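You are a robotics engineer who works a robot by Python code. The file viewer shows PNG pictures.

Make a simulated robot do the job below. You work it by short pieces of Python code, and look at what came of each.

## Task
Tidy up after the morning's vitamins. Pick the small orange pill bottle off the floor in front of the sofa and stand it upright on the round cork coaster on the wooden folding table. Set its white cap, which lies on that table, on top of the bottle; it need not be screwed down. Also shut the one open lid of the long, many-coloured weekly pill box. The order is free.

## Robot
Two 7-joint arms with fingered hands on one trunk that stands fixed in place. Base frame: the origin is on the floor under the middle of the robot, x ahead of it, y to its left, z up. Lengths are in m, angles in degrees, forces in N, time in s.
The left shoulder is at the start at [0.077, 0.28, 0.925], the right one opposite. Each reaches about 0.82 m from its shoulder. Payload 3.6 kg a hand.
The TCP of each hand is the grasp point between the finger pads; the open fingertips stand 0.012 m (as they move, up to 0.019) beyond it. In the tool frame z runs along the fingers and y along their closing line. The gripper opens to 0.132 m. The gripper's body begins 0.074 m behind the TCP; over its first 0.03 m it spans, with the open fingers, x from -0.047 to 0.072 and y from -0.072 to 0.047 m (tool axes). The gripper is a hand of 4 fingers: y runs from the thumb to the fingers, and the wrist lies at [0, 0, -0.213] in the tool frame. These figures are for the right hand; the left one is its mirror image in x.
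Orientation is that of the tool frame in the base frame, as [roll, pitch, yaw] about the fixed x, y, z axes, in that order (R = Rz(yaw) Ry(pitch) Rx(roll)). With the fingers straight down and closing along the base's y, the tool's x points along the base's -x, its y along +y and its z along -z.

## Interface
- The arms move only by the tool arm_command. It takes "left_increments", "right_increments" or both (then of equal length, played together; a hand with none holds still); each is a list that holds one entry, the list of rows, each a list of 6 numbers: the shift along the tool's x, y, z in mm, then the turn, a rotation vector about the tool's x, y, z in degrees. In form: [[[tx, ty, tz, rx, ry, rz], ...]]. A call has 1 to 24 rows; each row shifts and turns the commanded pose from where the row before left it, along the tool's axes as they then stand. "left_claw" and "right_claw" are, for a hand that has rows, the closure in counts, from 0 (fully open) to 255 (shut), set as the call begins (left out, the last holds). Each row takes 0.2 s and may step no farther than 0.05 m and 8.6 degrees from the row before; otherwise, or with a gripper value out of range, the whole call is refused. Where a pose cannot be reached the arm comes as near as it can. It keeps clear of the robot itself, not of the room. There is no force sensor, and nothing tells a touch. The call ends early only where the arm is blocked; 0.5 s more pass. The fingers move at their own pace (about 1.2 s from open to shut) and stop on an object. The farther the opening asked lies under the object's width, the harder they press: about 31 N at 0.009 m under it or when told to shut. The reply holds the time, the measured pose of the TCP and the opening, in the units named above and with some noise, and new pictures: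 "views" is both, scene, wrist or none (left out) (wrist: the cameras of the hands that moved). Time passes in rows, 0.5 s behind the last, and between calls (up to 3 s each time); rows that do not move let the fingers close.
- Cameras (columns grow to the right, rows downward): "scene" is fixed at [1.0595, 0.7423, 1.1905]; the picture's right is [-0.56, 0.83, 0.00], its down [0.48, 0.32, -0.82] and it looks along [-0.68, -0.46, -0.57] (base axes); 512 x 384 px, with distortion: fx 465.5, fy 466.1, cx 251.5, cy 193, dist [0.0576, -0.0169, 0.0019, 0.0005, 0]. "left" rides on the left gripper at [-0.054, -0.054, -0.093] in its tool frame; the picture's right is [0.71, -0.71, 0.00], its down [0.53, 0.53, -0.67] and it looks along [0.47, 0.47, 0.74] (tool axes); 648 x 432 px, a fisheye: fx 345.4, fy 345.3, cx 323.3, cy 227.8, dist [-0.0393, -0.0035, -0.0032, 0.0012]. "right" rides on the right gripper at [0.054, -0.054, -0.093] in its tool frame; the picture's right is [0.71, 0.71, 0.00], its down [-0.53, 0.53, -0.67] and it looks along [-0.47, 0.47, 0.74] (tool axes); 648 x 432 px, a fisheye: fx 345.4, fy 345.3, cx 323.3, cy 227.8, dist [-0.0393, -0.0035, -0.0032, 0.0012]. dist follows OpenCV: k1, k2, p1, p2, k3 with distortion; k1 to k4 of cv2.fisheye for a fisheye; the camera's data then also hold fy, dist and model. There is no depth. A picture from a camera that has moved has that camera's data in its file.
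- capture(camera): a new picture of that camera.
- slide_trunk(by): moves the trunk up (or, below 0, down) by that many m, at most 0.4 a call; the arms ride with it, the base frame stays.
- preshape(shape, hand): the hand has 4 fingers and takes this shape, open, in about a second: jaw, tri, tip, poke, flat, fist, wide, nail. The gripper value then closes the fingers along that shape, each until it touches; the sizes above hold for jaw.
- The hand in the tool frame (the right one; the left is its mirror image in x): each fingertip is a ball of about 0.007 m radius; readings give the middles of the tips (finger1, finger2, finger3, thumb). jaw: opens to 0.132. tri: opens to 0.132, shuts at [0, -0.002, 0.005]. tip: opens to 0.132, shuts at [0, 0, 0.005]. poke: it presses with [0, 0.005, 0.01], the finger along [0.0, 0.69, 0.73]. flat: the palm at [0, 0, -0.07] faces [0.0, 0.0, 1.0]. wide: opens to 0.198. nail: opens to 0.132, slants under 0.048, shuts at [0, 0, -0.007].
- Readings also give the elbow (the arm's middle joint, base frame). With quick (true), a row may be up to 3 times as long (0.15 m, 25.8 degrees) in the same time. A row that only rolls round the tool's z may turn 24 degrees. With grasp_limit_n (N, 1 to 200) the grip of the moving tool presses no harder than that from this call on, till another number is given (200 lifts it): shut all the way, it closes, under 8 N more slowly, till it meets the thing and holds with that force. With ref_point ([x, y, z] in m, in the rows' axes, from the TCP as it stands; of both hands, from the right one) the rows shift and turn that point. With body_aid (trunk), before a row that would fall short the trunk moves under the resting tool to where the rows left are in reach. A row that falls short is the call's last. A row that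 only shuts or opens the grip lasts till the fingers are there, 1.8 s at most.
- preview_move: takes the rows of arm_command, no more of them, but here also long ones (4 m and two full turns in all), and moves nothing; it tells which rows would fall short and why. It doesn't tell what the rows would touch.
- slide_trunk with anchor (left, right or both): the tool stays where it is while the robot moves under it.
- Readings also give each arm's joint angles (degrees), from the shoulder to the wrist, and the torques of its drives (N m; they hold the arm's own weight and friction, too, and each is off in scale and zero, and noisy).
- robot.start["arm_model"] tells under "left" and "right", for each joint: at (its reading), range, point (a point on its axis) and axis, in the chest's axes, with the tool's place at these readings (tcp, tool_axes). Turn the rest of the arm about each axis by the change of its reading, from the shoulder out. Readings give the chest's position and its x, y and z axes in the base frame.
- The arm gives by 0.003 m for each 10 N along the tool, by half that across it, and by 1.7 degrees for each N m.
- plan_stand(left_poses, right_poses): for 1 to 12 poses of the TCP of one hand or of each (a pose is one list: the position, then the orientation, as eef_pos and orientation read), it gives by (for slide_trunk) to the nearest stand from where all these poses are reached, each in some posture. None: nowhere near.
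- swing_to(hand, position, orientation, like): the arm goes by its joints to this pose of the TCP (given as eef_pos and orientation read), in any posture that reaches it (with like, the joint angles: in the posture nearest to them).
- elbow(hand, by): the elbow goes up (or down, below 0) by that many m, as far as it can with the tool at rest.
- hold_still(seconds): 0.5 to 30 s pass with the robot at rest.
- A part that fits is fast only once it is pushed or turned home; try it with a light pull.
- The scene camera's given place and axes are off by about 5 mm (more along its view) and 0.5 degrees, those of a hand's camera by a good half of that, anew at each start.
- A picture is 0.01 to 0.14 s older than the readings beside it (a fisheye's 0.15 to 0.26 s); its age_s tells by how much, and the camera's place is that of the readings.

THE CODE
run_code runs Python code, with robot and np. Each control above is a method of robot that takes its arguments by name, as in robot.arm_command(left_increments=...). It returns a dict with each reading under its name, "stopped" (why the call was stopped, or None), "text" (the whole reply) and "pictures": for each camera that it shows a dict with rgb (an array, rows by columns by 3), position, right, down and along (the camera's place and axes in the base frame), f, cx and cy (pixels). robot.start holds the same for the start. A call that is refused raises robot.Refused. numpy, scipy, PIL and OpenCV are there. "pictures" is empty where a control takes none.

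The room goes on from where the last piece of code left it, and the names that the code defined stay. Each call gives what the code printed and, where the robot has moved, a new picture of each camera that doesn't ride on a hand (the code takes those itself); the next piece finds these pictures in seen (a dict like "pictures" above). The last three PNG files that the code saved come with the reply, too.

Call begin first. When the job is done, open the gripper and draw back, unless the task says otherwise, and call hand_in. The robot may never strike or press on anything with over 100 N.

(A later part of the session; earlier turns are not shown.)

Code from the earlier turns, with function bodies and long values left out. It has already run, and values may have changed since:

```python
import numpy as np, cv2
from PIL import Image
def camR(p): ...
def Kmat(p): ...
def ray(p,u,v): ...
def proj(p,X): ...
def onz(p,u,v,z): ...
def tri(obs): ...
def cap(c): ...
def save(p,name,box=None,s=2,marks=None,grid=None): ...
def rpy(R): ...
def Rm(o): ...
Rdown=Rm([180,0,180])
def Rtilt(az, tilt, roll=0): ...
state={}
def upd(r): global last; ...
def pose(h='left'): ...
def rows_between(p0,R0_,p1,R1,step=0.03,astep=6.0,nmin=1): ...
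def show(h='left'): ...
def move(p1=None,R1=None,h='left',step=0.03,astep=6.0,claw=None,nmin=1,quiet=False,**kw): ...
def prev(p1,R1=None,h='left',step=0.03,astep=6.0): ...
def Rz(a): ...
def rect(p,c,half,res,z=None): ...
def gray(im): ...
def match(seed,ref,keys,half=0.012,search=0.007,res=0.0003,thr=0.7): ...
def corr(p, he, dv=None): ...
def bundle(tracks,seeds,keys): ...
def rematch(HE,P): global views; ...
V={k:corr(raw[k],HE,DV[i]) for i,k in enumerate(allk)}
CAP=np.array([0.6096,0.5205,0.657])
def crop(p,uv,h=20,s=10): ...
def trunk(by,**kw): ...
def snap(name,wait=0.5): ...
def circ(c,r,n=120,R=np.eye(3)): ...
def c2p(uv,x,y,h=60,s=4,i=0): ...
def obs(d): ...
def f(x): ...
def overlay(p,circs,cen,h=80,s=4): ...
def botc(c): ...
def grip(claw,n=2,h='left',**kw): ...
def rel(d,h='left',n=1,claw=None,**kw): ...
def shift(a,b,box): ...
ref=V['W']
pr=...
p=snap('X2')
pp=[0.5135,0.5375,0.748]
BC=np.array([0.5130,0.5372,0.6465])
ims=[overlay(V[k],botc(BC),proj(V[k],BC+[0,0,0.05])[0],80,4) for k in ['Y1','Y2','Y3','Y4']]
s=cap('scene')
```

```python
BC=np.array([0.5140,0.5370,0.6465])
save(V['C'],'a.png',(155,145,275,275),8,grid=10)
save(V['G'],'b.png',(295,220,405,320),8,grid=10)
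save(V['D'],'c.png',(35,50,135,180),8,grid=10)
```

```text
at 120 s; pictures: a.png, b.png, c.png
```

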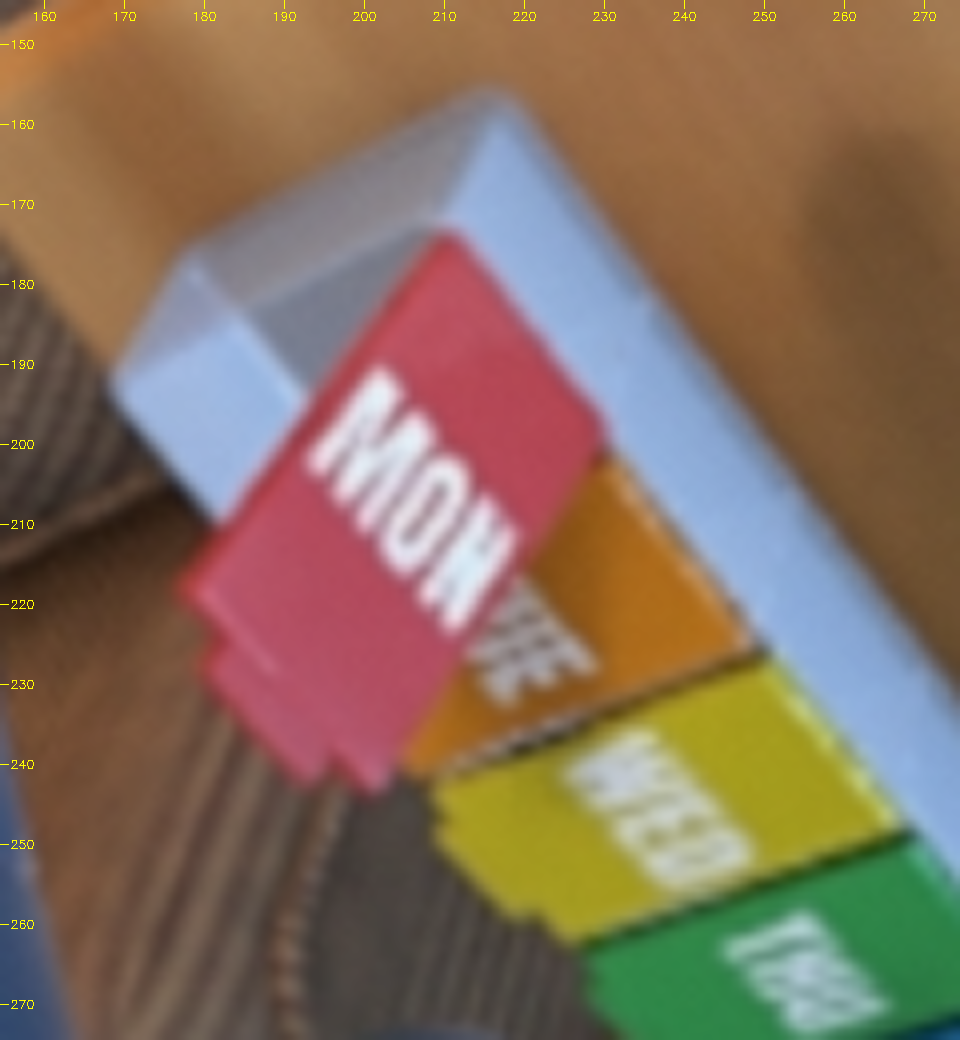

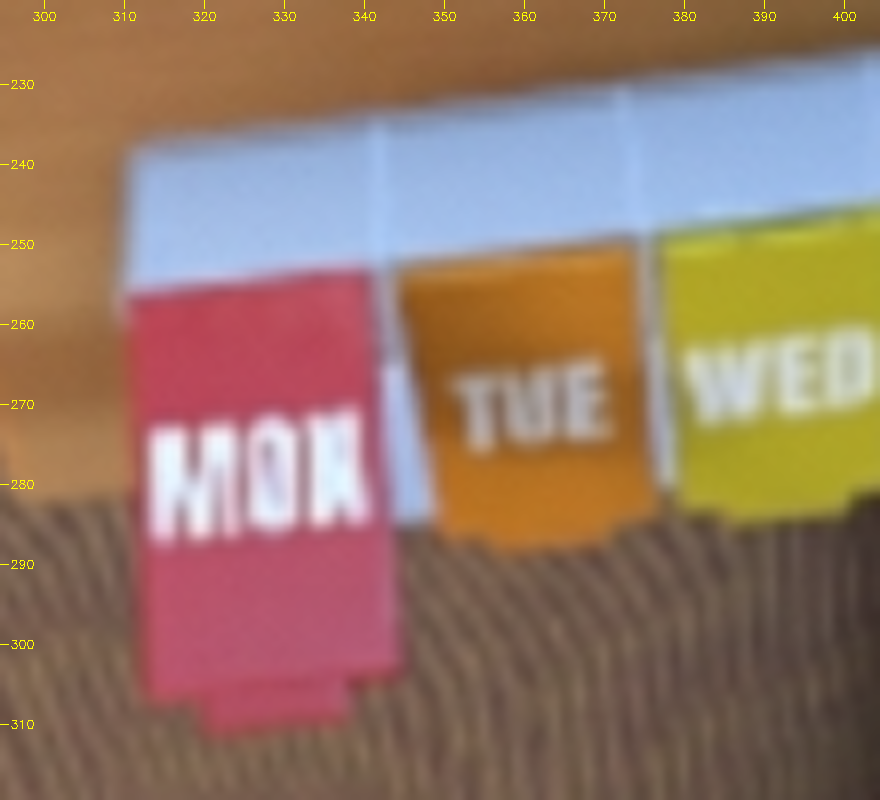

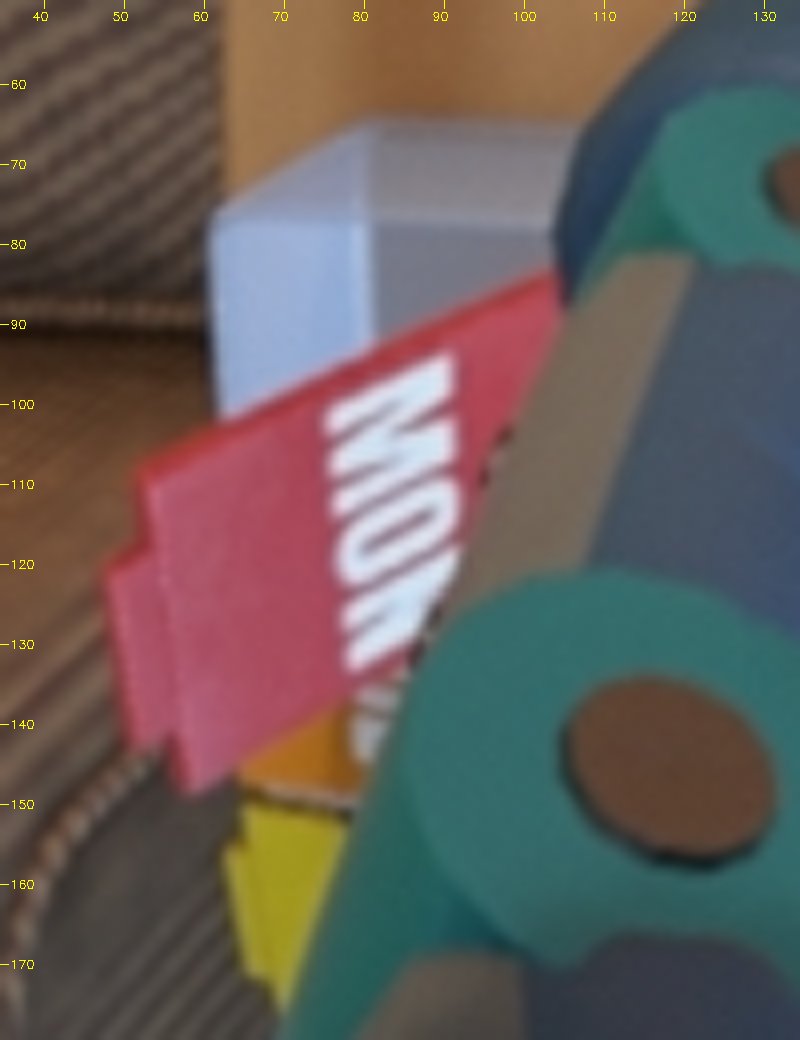

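```python
C,G,D,B=V['C'],V['G'],V['D'],V['B']
print('hinge L',tri([(C,211,173.3),(G,310.7,256.5),(B,180,12)]))
print('hinge R',tri([(C,230.3,198),(G,341,253)]))
print('top L',tri([(C,178.5,219),(G,313,307.3),(D,53.3,110),(B,117,20)]))
print('top R',tri([(C,201.5,243.6),(G,344.7,304),(D,58.3,149),(B,106,45)]))
print('tab L',tri([(C,180,228),(G,320.3,311.5),(D,48,121)]))
print('tab R',tri([(C,193,242.5),(G,338,309.7),(D,51.5,143.5)]))
print('box front top L',tri([(C,168,192),(D,61,77.5),(B,119,-1)][:2]))
print('box back bottom L',tri([(C,217,155.3),(G,311,237.5),(B,192,3)]))
for nm,uv in dict(TUEback_R=(374,249.5),TUEback_L=(344,253),TUEfrontL=(349.5,286.5),TUEfrontR=(376.5,284),TUEtab=(363,288)).items(): print(nm,onz(G,*uv,0.667))
print(onz(C,209,243,0.667),onz(C,226,263,0.667),onz(C,251,227,0.667))
for tilt in [0,10,20,30]:
    print(tilt); prev([0.735,0.535,0.675],Rtilt(15,tilt,0))
```

```text
hinge L (array([0.6969, 0.5005, 0.6657]), [0.0001, 0.0001, 0.0001])
hinge R (array([0.6973, 0.5243, 0.665 ]), [0.0003, 0.0003])
top L (array([0.7105, 0.5022, 0.7059]), [0.0017, 0.0016, 0.002, 0.0052])
top R (array([0.7119, 0.5243, 0.7034]), [0.0009, 0.0005, 0.0007, 0.0013])
tab L (array([0.7122, 0.5056, 0.7078]), [0.0005, 0.0005, 0.0001])
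tab R (array([0.7122, 0.5188, 0.7079]), [0.0003, 0.0004, 0.0001])
box front top L (array([0.6938, 0.4785, 0.7147]), [0.0003, 0.0003])
box back bottom L (array([0.6999, 0.4996, 0.6407]), [0.0007, 0.0004, 0.0006])
TUEback_R [0.6962 0.5503 0.667 ]
TUEback_L [0.696  0.5269 0.667 ]
TUEfrontL [0.7382 0.5262 0.667 ]
TUEfrontR [0.7392 0.5496 0.667 ]
TUEtab [0.7425 0.5375 0.667 ]
[0.7379 0.5517 0.667 ] [0.7392 0.5766 0.667 ] [0.6972 0.552  0.667 ]
0
left hand would fall short: row 5, 6, 7, 8 (row 5: the arm is stretched; short by 0.026 m and 5.0 degrees; no clear posture reaches the last pose from here; with body_aid the robot looks for a place from which the rows are in reach)
left fingertips at the last pose, as now bent (base frame): [[0.785, 0.533, 0.673], [0.736, 0.582, 0.673], [0.687, 0.534, 0.672], [0.736, 0.484, 0.673]]
10
left hand would fall short: row 6, 7, 8 (row 6: the arm is stretched; short by 0.028 m and 5.0 degrees; no clear posture reaches the last pose from here; with body_aid the robot looks for a place from which the rows are in reach)
left fingertips at the last pose, as now bent (base frame): [[0.785, 0.534, 0.681], [0.736, 0.583, 0.675], [0.688, 0.534, 0.664], [0.737, 0.485, 0.671]]
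20
left hand would fall short: row 8, 9 (row 8: the arm is stretched; short by 0.021 m and 4.0 degrees; the last pose is in reach with the trunk moved by -0.1 m; with body_aid the robot looks for a place from which the rows are in reach)
left fingertips at the last pose, as now bent (base frame): [[0.783, 0.533, 0.689], [0.737, 0.583, 0.677], [0.691, 0.535, 0.656], [0.738, 0.485, 0.669]]
30
every row is in reach
left fingertips at the last pose, as now bent (base frame): [[0.781, 0.533, 0.697], [0.736, 0.583, 0.68], [0.695, 0.536, 0.65], [0.74, 0.486, 0.667]]
at 120 s; pictures: scene
```

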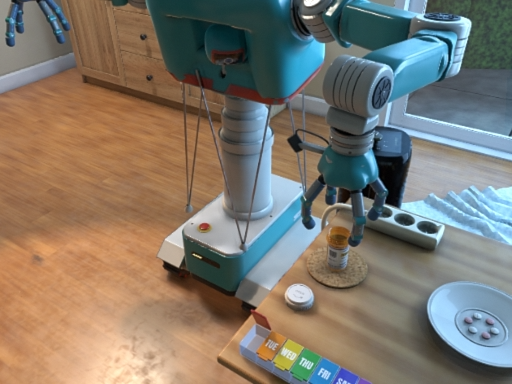

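```python
rel([0,0,0.05],n=3)
move([0.60,0.44,0.82],Rtilt(15,15,0))
r=upd(robot.preshape(shape='poke',hand='left')); print(r['text'])
p=snap('Z'); save(p,'a.png',grid=50)
s=cap('scene'); save(s,'b.png',(200,100,380,280),5,grid=10)
```

```text
[0.5131, 0.5385, 0.7974] [-179.9, -0.1, 135.0] 0.0845 [11.05, 8.51, 4.98, 0.54, 0.12, 0.06, 0.0] None
t 123.7 left [0.6013, 0.438, 0.8199] [176.0, 14.7, 179.3] w 0.0845 q [79.7, 73.2, -47.8, 80.5, -99.8, 93.3, -66.3] elb [0.2833, 0.517, 0.9496] stopped None
t: 125.3
left_eef_pos: [0.6013, 0.4379, 0.8199]
left_orientation: [176.0, 14.7, 179.3]
left_gripper_width: 0.0
left_shape: poke
left_fingertips: [[-0.0162, -0.0001, -0.0236], [-0.0002, 0.0169, -0.0252], [0.0176, -0.0003, -0.0265], [-0.0004, 0.0024, 0.0046]]
left_joint angles: [79.7, 73.2, -47.8, 80.5, -99.8, 93.3, -66.3]
left_joint torques: [12.98, 6.81, 5.53, 0.27, -0.15, -0.21, -0.02]
left_elbow: [0.2833, 0.517, 0.9496]
right_eef_pos: [0.4186, -0.2814, 0.8819]
right_orientation: [-180.0, 0.1, -180.0]
right_gripper_width: 0.1315
right_shape: jaw
right_fingertips: [[0.0715, 0.0, 0.0052], [0.0003, 0.0726, 0.0052], [-0.0717, -0.0001, 0.005], [-0.0003, -0.0727, 0.0051]]
right_joint angles: [83.9, 70.9, -36.3, 114.6, 106.8, -115.2, -23.1]
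right_joint torques: [12.4, 4.96, 5.72, -1.45, 0.02, 0.01, -0.14]
right_elbow: [0.2897, -0.5107, 0.9665]
trunk travel left (down, up): [-0.2, 0.476]
chest position: [0.0405, -0.0005, 0.9224]
chest axes: [[0.9817, 0.0, -0.1902], [0.0, 1.0, 0.0], [0.1902, 0.0, 0.9817]]
at 126 s; pictures: scene, a.png, b.png
```

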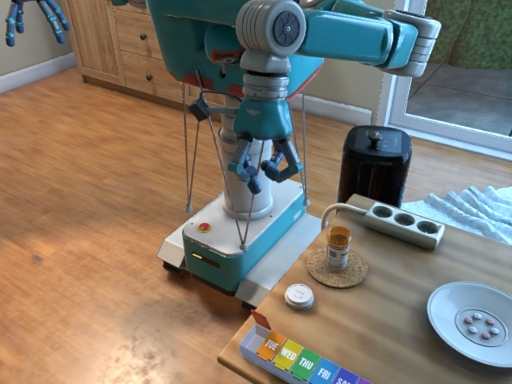

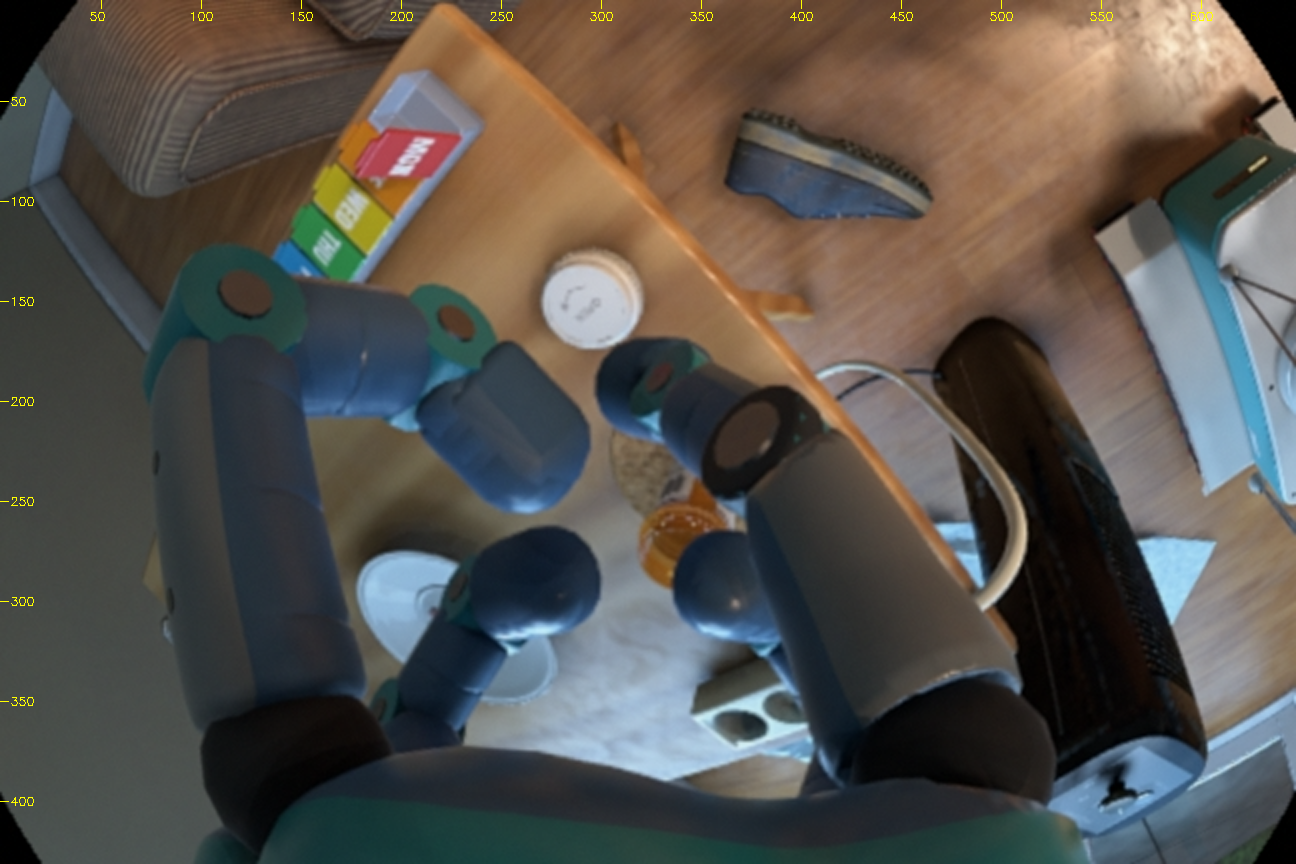

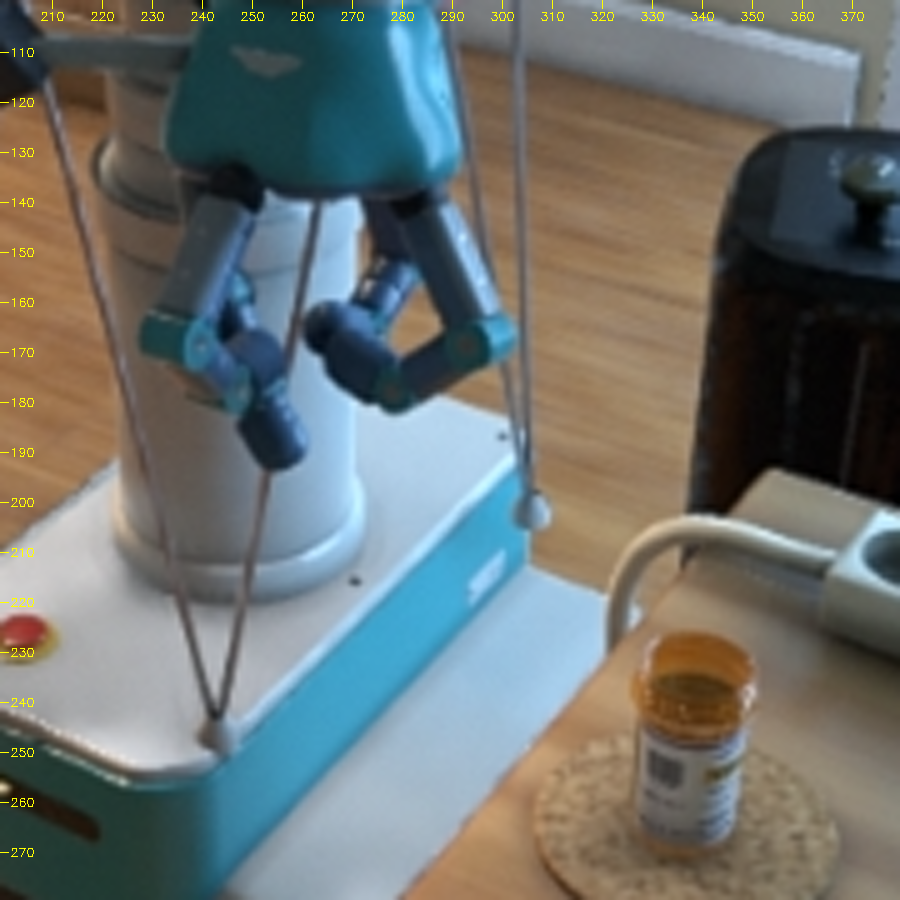

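```python
TIP=np.array([0,0.0024,0.005])
def Rp(t): return Rtilt(20,t,65)
for t in [15,20,24,28]:
    R=Rp(t); print(t,R[:,1]); prev(np.array([0.732,0.5125,0.668])-R@TIP,R)
    print(robot.plan_stand(left_poses=[[*(np.array([0.732,0.5125,0.668])-R@TIP),*rpy(R)]])['text'])
```

```text
15 [0.8744 0.411  0.2578]
left hand would fall short: row 9, 10, 11 (row 9: the arm is stretched; short by 0.003 m and 1.0 degrees; the last pose is in reach with the trunk moved by -0.15 m; with body_aid the robot looks for a place from which the rows are in reach)
left fingertips at the last pose, as now bent (base frame): [[0.729, 0.492, 0.7], [0.737, 0.517, 0.705], [0.712, 0.528, 0.699], [0.729, 0.512, 0.668]]
by: None
20 [0.8499 0.4021 0.3407]
left hand would fall short: row 11 (row 11: the arm is stretched; short by 0.019 m and 6.0 degrees; the last pose is in reach with the trunk moved by -0.05 m; with body_aid the robot looks for a place from which the rows are in reach)
left fingertips at the last pose, as now bent (base frame): [[0.726, 0.491, 0.699], [0.735, 0.516, 0.705], [0.71, 0.527, 0.698], [0.729, 0.512, 0.667]]
by: None
24 [0.8254 0.3932 0.4052]
every row is in reach
left fingertips at the last pose, as now bent (base frame): [[0.724, 0.491, 0.698], [0.732, 0.515, 0.705], [0.708, 0.526, 0.697], [0.729, 0.512, 0.667]]
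by: -0.2
28 [0.7967 0.3827 0.4677]
every row is in reach
left fingertips at the last pose, as now bent (base frame): [[0.722, 0.49, 0.697], [0.73, 0.515, 0.705], [0.706, 0.525, 0.695], [0.729, 0.512, 0.667]]
by: -0.2
at 126 s; pictures: scene
```

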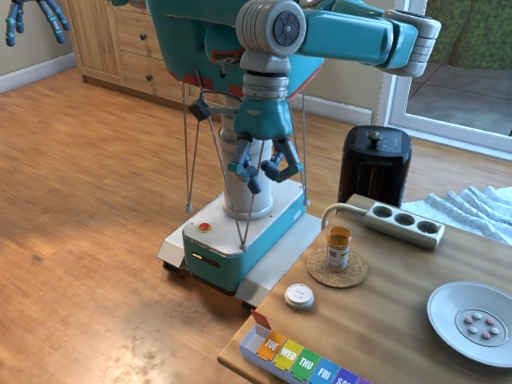

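```python
RP=Rp(24)
move([0.62,0.45,0.84],RP)
r=trunk(-0.08)
def tipto(x,R=None,**kw):
    R=RP if R is None else R
    return move(np.array(x)-R@TIP,R,**kw)
prev(np.array([0.74,0.5125,0.66])-RP@TIP,RP)
tipto([0.665,0.511,0.745],step=0.02)
tipto([0.678,0.5125,0.703],step=0.012)
p=snap('Z1'); save(p,'a.png',grid=50)
s=cap('scene'); save(s,'b.png',(200,230,360,384),6,grid=10)
```

```text
t 128.5 left [0.6188, 0.4507, 0.8397] [156.2, 2.0, 114.5] w 0.0 q [82.4, 75.7, -51.4, 82.9, -104.0, 87.6, -129.8] elb [0.2748, 0.5196, 0.9644] stopped None
t 130.1 left [0.6185, 0.4514, 0.7624] [156.2, 2.1, 114.8] w 0.0 q [82.9, 80.1, -46.1, 88.9, -104.0, 89.1, -127.5] elb [0.2804, 0.5308, 0.8823] stopped None
t 130.1 right [0.4196, -0.2823, 0.8032] [-180.0, 0.2, -180.0] w 0.1315 q [87.5, 74.4, -33.7, 119.3, 109.5, -114.7, -19.8] elb [0.3034, -0.5146, 0.8848] stopped None
[0.0615, -0.0009, 0.8454] [[0.9586, 0.0, -0.2849], [0.0, 1.0, 0.0], [0.2849, 0.0, 0.9586]] [-0.12, 0.556]
every row is in reach
left fingertips at the last pose, as now bent (base frame): [[0.734, 0.489, 0.688], [0.742, 0.514, 0.695], [0.718, 0.524, 0.686], [0.739, 0.511, 0.657]]
t 131.9 left [0.6619, 0.5084, 0.7484] [156.0, 1.9, 114.2] w 0.0 q [84.4, 75.4, -47.7, 70.1, -105.8, 84.4, -142.2] elb [0.301, 0.5172, 0.8741] stopped None
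t 133.2 left [0.6737, 0.5118, 0.704] [156.1, 1.9, 114.7] w 0.0 q [81.3, 72.8, -48.9, 67.4, -107.3, 79.4, -142.3] elb [0.3064, 0.5151, 0.8569] stopped None
at 134 s; pictures: scene, a.png, b.png
```

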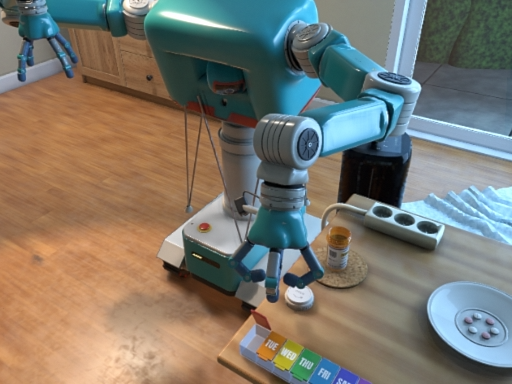

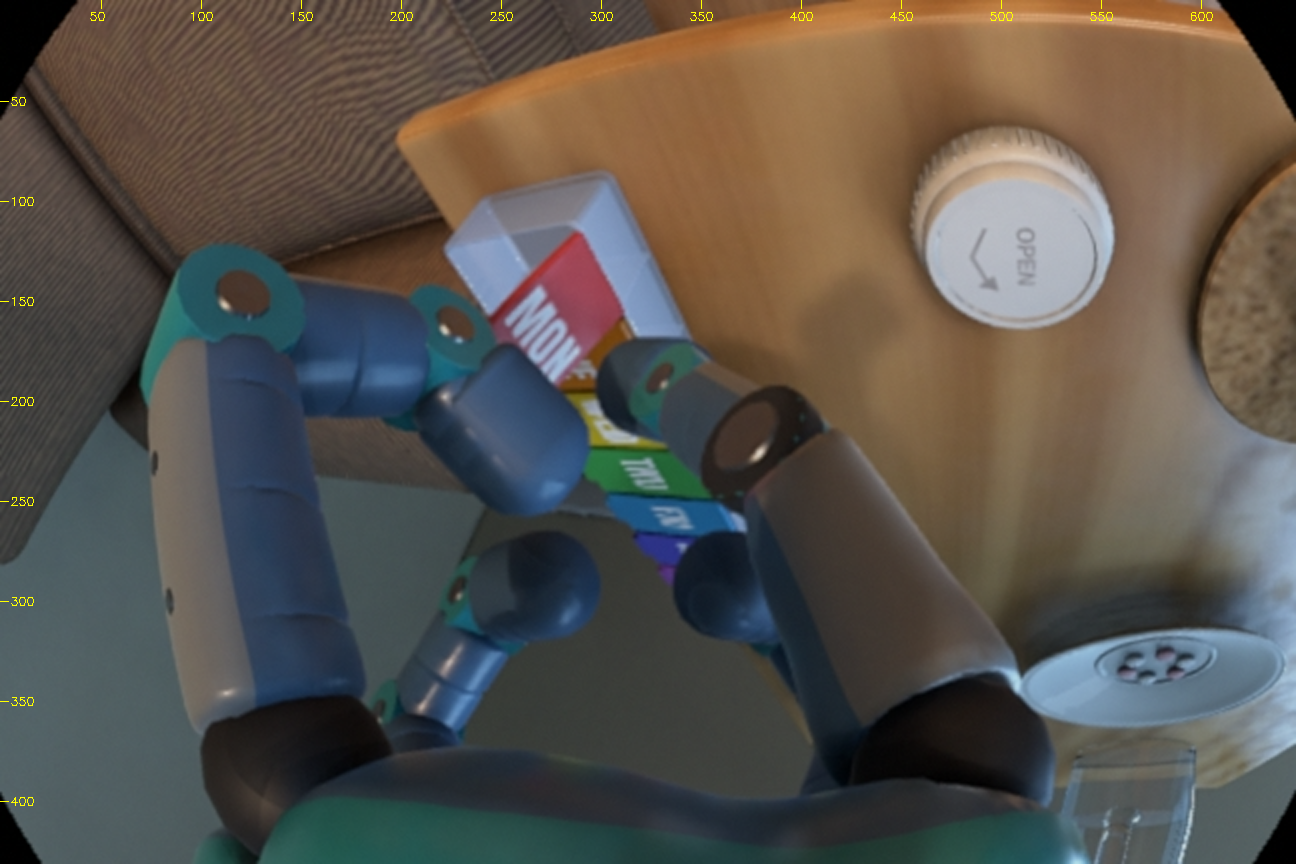

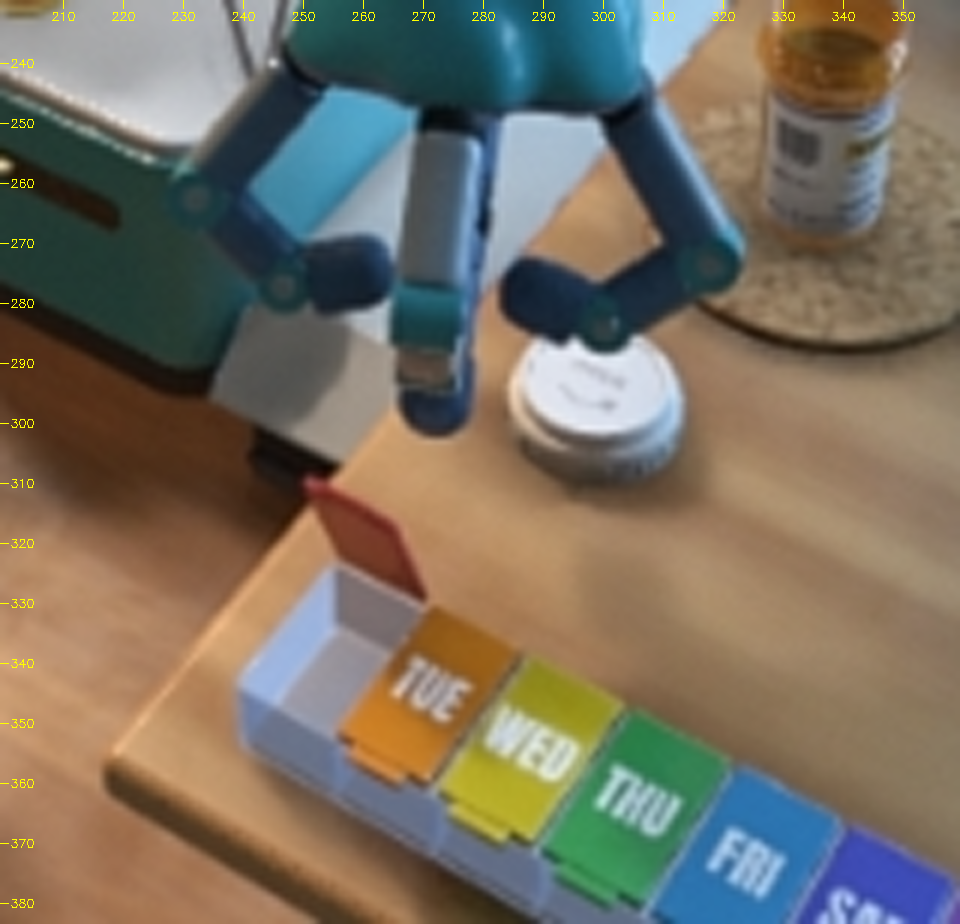

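```python
H=np.array([0.697,0.5125,0.665])
def arc(th,l=0.032,n=0.009):
    t=np.radians(th); return H+l*np.array([np.cos(t),0,np.sin(t)])+n*np.array([-np.sin(t),0,np.cos(t)])
def path(pts,R,step=0.004,**kw):
    p0,R0_=pose(); rows=[]
    for q in pts:
        rows+=rows_between(p0,R0_,np.array(q),R0_,step); p0=np.array(q)
    assert len(rows)<=24,len(rows)
    r=upd(robot.arm_command(left_increments=[rows],**kw)); show(); print(state['left_joint torques']); return r
def tipnow():
    t,R=pose(); return t+R@np.array(state['left_fingertips'][3])
path([arc(th)-RP@TIP for th in [80,70,60,50,40,30,20]],RP)
print(tipnow())
p=snap('Z2'); save(p,'a.png',grid=50)
s=cap('scene'); save(s,'b.png',(200,230,360,384),6,grid=10)
```

```text
t 137.4 left [0.7204, 0.5111, 0.6902] [156.1, 1.9, 114.7] w 0.0 q [87.4, 61.9, -51.4, 47.3, -110.0, 76.3, -151.1] elb [0.3501, 0.4681, 0.8534] stopped None
[15.18, 6.77, 3.89, 1.24, -0.17, -0.36, 0.02]
[0.7225 0.512  0.6844]
at 138 s; pictures: scene, a.png, b.png
```

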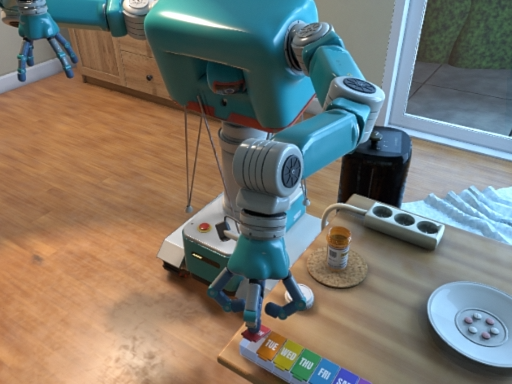

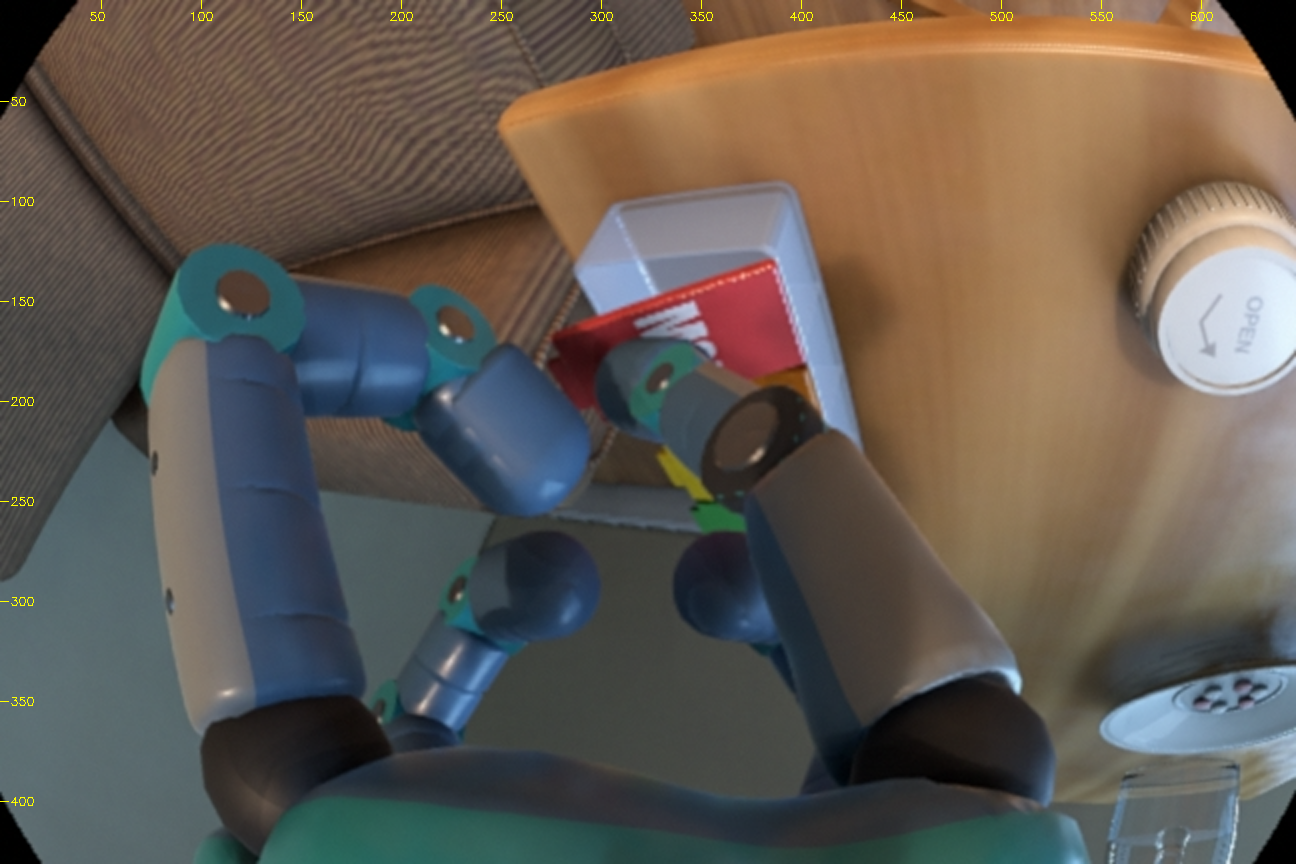

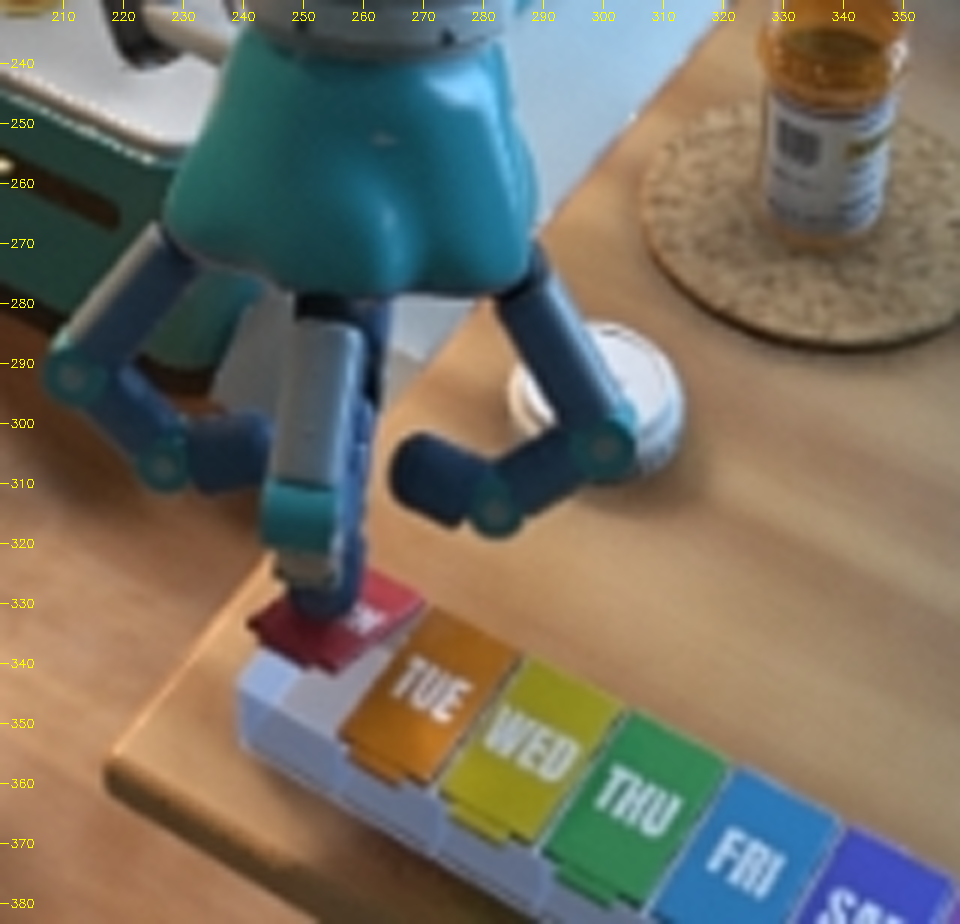

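```python
path([np.array(q)-RP@TIP for q in [[0.7275,0.5125,0.681],[0.7295,0.5125,0.677]]],RP,step=0.003)
print(tipnow())
ims=[];ims2=[]
for i in range(4):
    rel([0,0,-0.0015]); print('  tip',tipnow())
    s=cap('scene'); ims.append(crop(s,(258,343),28,6)); p=cap('left'); ims2.append(cv2.resize(crop(p,(335,150),70,3),(342,342)))
    if state['left_joint torques'][0]<9: break
Image.fromarray(np.vstack([np.hstack(ims),np.hstack(ims2)])).save('a.png')
```

```text
t 139.5 left [0.725, 0.5102, 0.6802] [156.1, 1.9, 114.7] w 0.0 q [87.4, 60.5, -51.7, 45.0, -110.2, 75.1, -151.9] elb [0.3544, 0.4663, 0.8463] stopped None
[15.02, 7.49, 4.15, 1.34, -0.08, -0.2, 0.06]
[0.7271 0.5111 0.6744]
[0.7263, 0.5103, 0.6786] [156.1, 1.9, 114.7] 0.0 [15.13, 7.51, 4.06, 1.61, -0.03, -0.27, 0.04] None
  tip [0.7284 0.5112 0.6728]
[0.725, 0.5099, 0.6773] [156.1, 1.9, 114.7] 0.0 [14.29, 7.29, 3.59, 1.23, -0.11, -0.32, 0.05] None
  tip [0.7275 0.5115 0.6716]
[0.7246, 0.5103, 0.6767] [156.0, 2.0, 114.6] 0.0 [13.84, 6.75, 3.63, 0.99, -0.12, -0.15, 0.03] None
  tip [0.7271 0.5119 0.671 ]
[0.7248, 0.5103, 0.6762] [155.9, 1.9, 114.7] 0.0 [14.24, 6.18, 3.37, 1.13, -0.06, -0.21, 0.04] None
  tip [0.7272 0.5121 0.6728]
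at 142 s; pictures: scene, a.png
```

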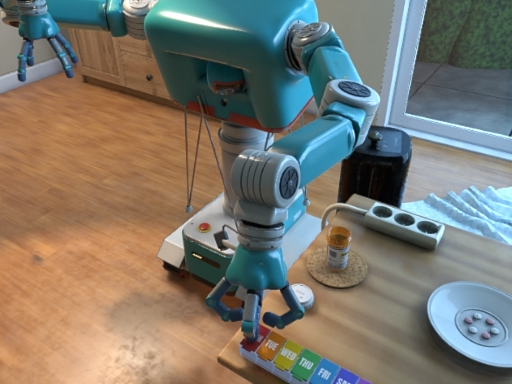

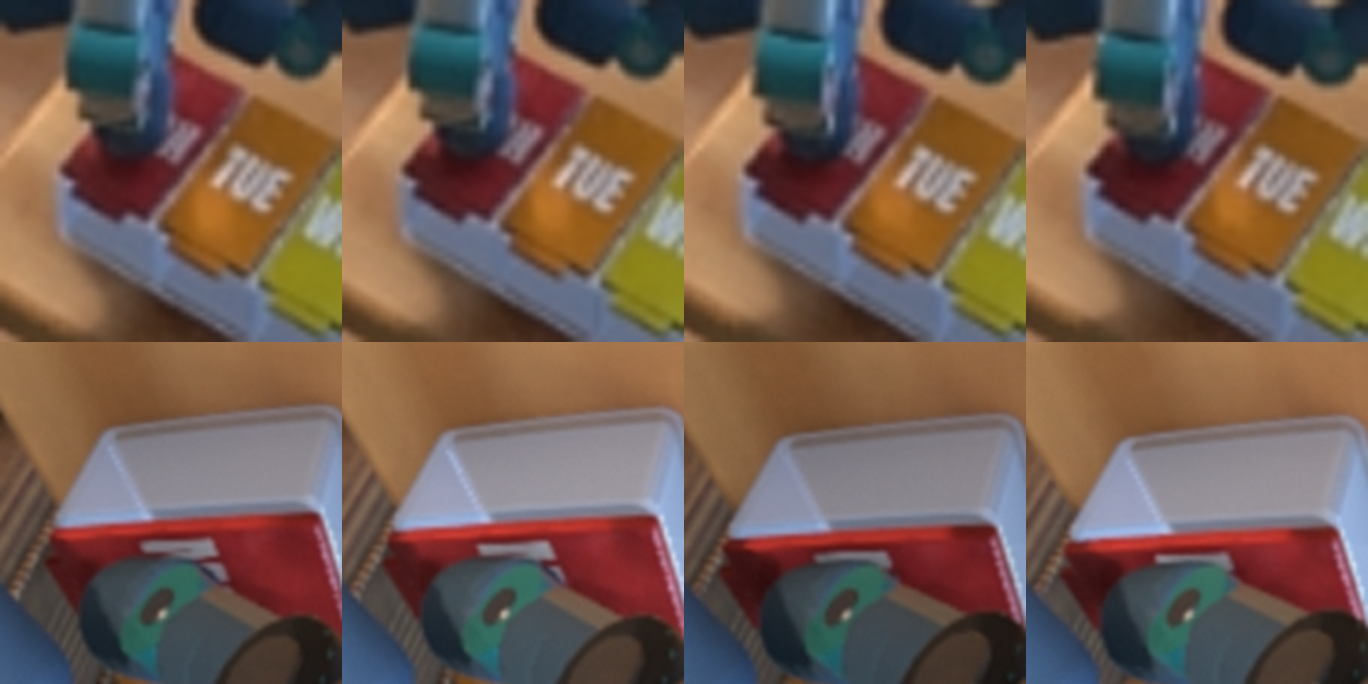

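```python
ims=[];ims2=[]
for i in range(4):
    rel([0.0003,0,-0.0015]); print('  tip',tipnow(),state['left_fingertips'][3])
    s=cap('scene'); ims.append(crop(s,(258,343),28,6)); p=cap('left'); ims2.append(cv2.resize(crop(p,(335,150),70,3),(342,342)))
    if state['left_joint torques'][0]<7: break
Image.fromarray(np.vstack([np.hstack(ims),np.hstack(ims2)])).save('a.png')
```

```text
[0.725, 0.5096, 0.675] [155.8, 2.0, 114.6] 0.0 [12.27, 5.36, 2.81, 1.04, 0.01, -0.31, -0.03] None
  tip [0.7279 0.5118 0.6717] [0.0009, 0.0019, 0.0044]
[0.7251, 0.5095, 0.6748] [155.7, 2.0, 114.6] 0.0 [11.21, 5.33, 2.44, 0.99, 0.15, -0.18, 0.02] None
  tip [0.728  0.5117 0.6715] [0.0009, 0.0019, 0.0044]
[0.7262, 0.51, 0.6755] [155.8, 2.1, 114.8] 0.0 [10.22, 3.8, 2.29, 0.59, 0.34, 0.23, -0.04] None
  tip [0.7291 0.5122 0.6722] [0.0009, 0.0019, 0.0044]
[0.7265, 0.5101, 0.6757] [155.8, 2.1, 114.8] 0.0 [8.65, 4.44, 1.72, 0.84, 0.36, 0.07, 0.0] None
  tip [0.7294 0.5123 0.6724] [0.0009, 0.0019, 0.0044]
at 144 s; pictures: scene, a.png
```

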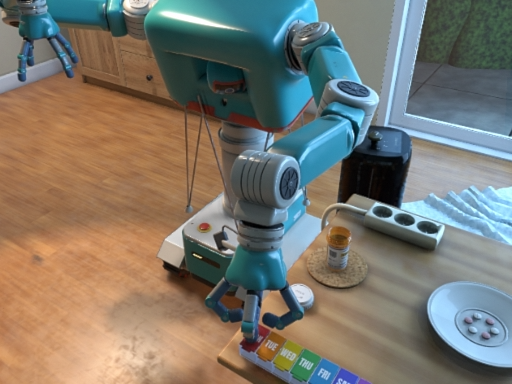

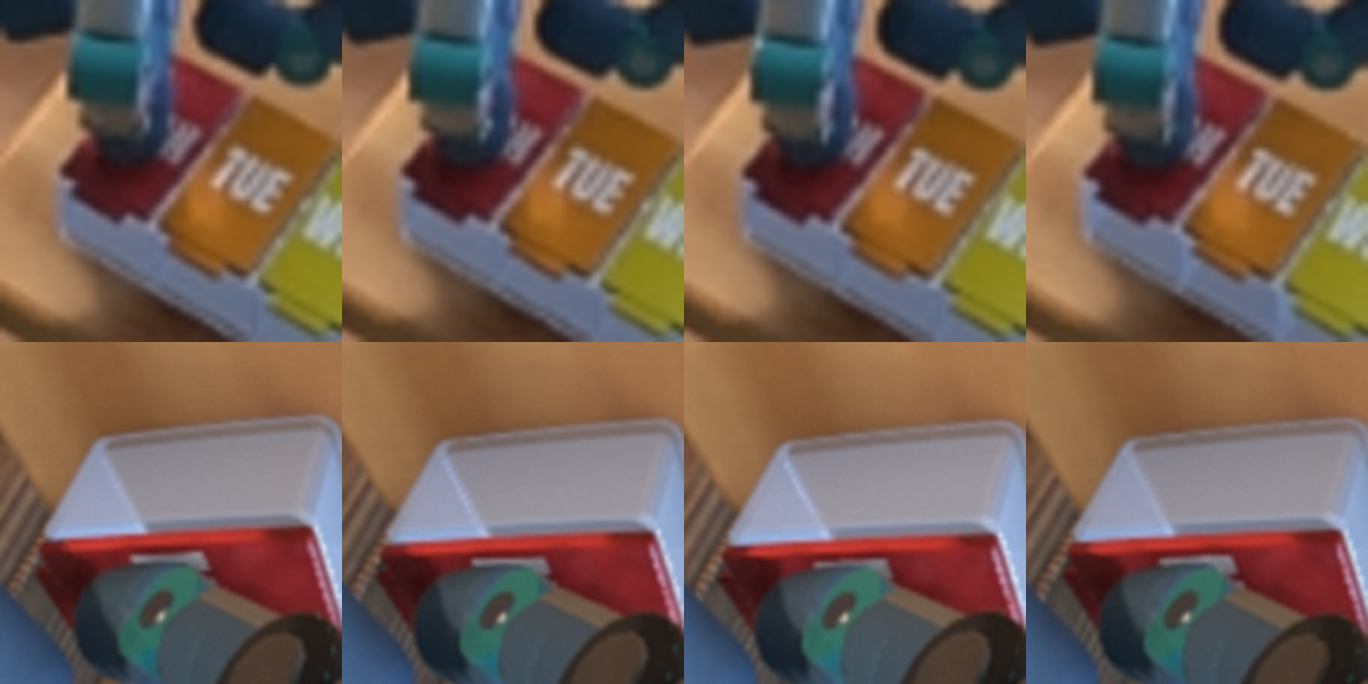

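```python
rel([0,0,0.012],n=3)
rel([-0.015,0,0.035],n=4)
tipto([0.685,0.50,0.72],step=0.015)
p=snap('Z3'); save(p,'a.png',grid=50)
s=cap('scene'); save(s,'b.png',(225,305,325,384),10,grid=10)
```

```text
[0.7271, 0.5102, 0.6824] [156.0, 2.0, 114.7] 0.0 [12.28, 5.48, 2.77, 0.68, 0.29, 0.47, -0.02] None
[0.7113, 0.51, 0.7155] [156.2, 2.1, 114.7] 0.0 [14.97, 6.43, 4.07, 0.92, -0.05, -0.24, -0.06] None
t 147.6 left [0.6817, 0.4978, 0.7234] [156.2, 2.0, 114.7] w 0.0 q [85.1, 71.2, -49.0, 65.8, -108.0, 82.4, -142.0] elb [0.3172, 0.506, 0.861] stopped None
at 148 s; pictures: scene, a.png, b.png
```

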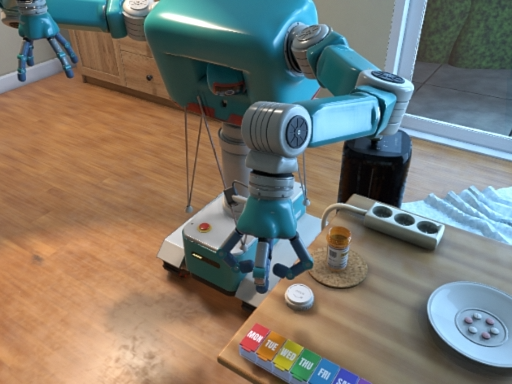

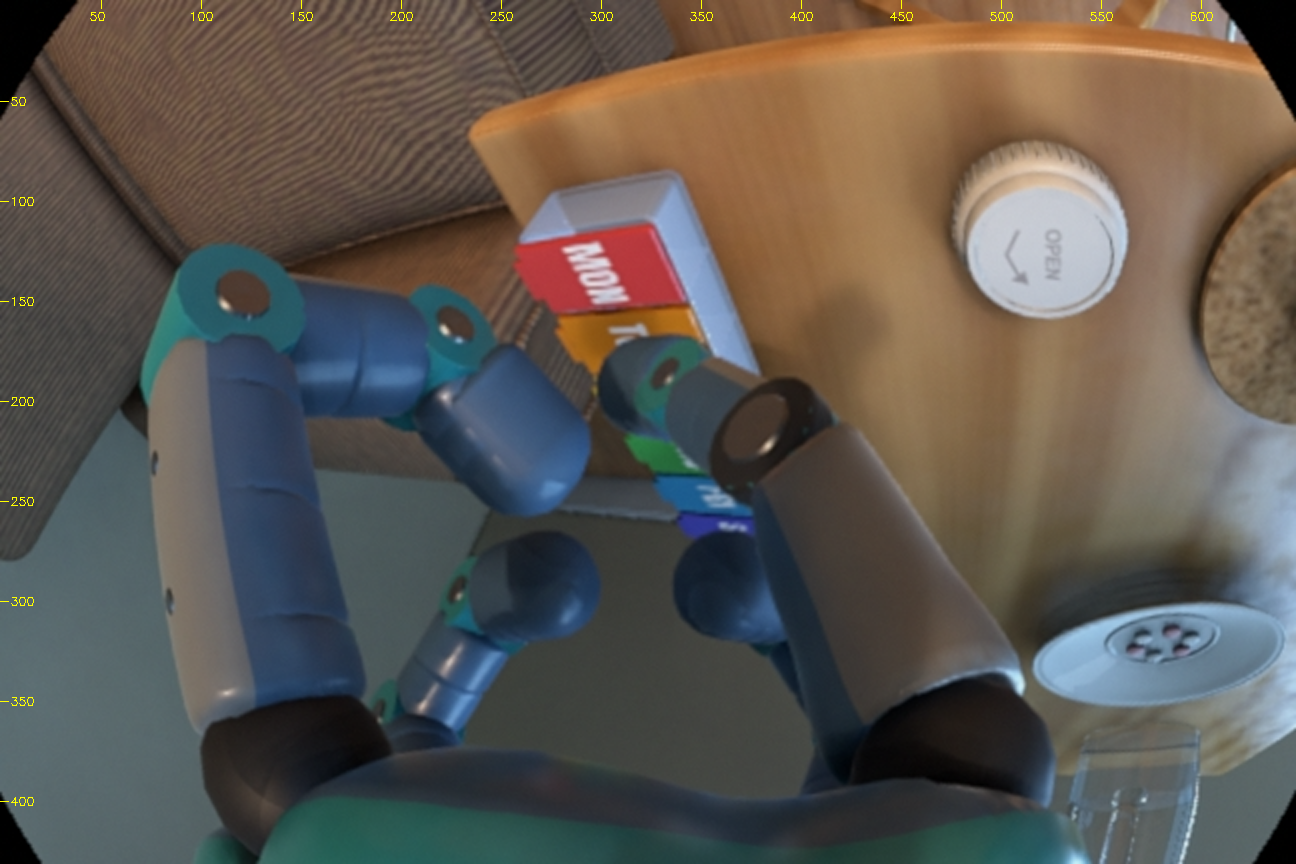

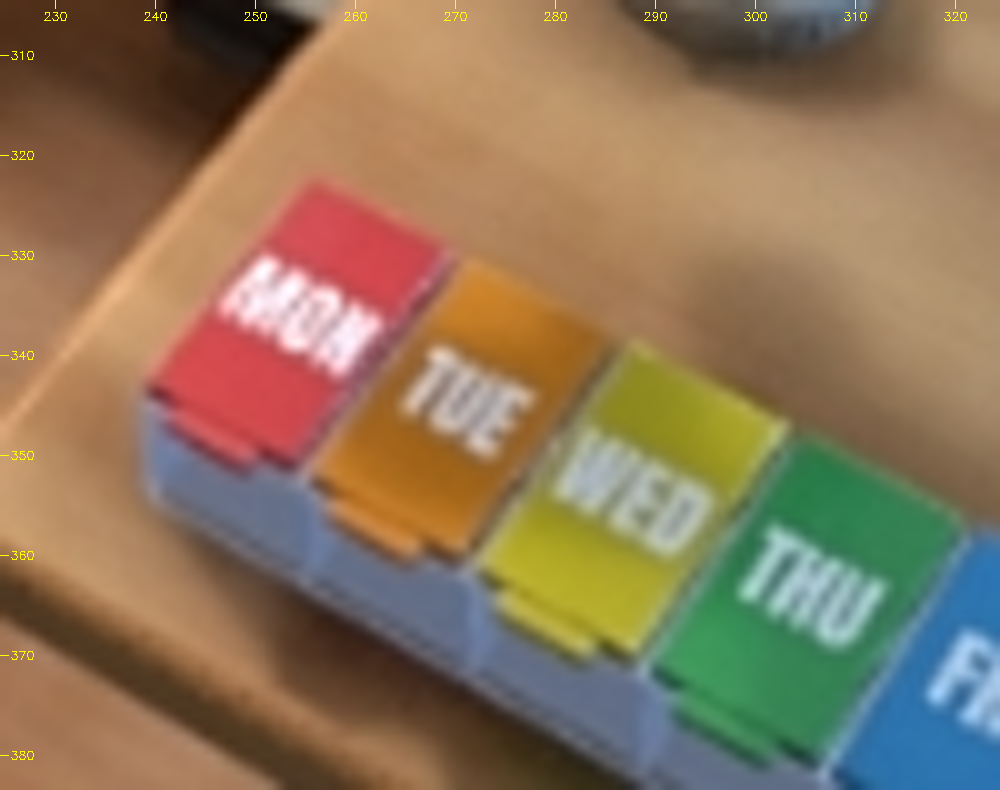

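```python
move([0.64,0.49,0.78],Rz(-45)@Rtilt(0,0,0),step=0.02)
r=upd(robot.preshape(shape='jaw',hand='left')); show()
RC=Rz(-45)@Rdown
move([0.66,0.49,0.73],Rtilt(20,12,45),step=0.02)
p=snap('LID'); 
move([0.6096,0.5205,0.75],RC,claw=110,step=0.02)
move([0.6096,0.5205,0.70],RC,step=0.015)
p=snap('K1'); save(p,'a.png',grid=50)
def capc(c,R=np.eye(3)): return [circ(c,0.019,60,R),circ(c+R@[0,0,-0.006],0.022,60,R),circ(c+R@[0,0,-0.0165],0.022,60,R)]
ims=[overlay(V[k],capc(CAP),proj(V[k],CAP-[0,0,0.006])[0],70,4) for k in ['K1','Z1','W','Z3']]
Image.fromarray(np.vstack([np.hstack(ims[:2]),np.hstack(ims[2:])])).save('b.png')
Image.fromarray(crop(V['LID'],proj(V['LID'],[0.72,0.53,0.665])[0],80,6)).save('c.png')
```

```text
t 149.8 left [0.6376, 0.4911, 0.78] [179.8, 0.0, 135.0] w 0.0 q [102.9, 60.4, -52.7, 34.5, -104.2, 108.7, -139.1] elb [0.3671, 0.4418, 0.907] stopped None
t 150.7 left [0.6385, 0.4913, 0.7789] [179.6, 0.1, 134.9] w 0.1278 q [102.9, 60.4, -52.7, 34.4, -104.2, 108.5, -139.4] elb [0.3671, 0.4418, 0.907] stopped None
t 151.9 left [0.6616, 0.49, 0.7306] [169.2, 5.1, 134.5] w 0.1313 q [90.5, 67.0, -49.5, 55.5, -103.6, 94.5, -128.1] elb [0.3407, 0.4832, 0.8713] stopped None
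t 153.7 left [0.6075, 0.5194, 0.7506] [179.9, 0.0, 134.9] w 0.0823 q [93.2, 69.6, -50.2, 49.0, -99.0, 106.9, -135.2] elb [0.3318, 0.4902, 0.8881] stopped None
t 155.0 left [0.6103, 0.5215, 0.6985] [180.0, -0.1, 135.5] w 0.0749 q [86.8, 69.6, -50.1, 52.0, -97.9, 101.3, -133.4] elb [0.3262, 0.4981, 0.862] stopped None
at 155 s; pictures: scene, a.png, b.png, c.png
```

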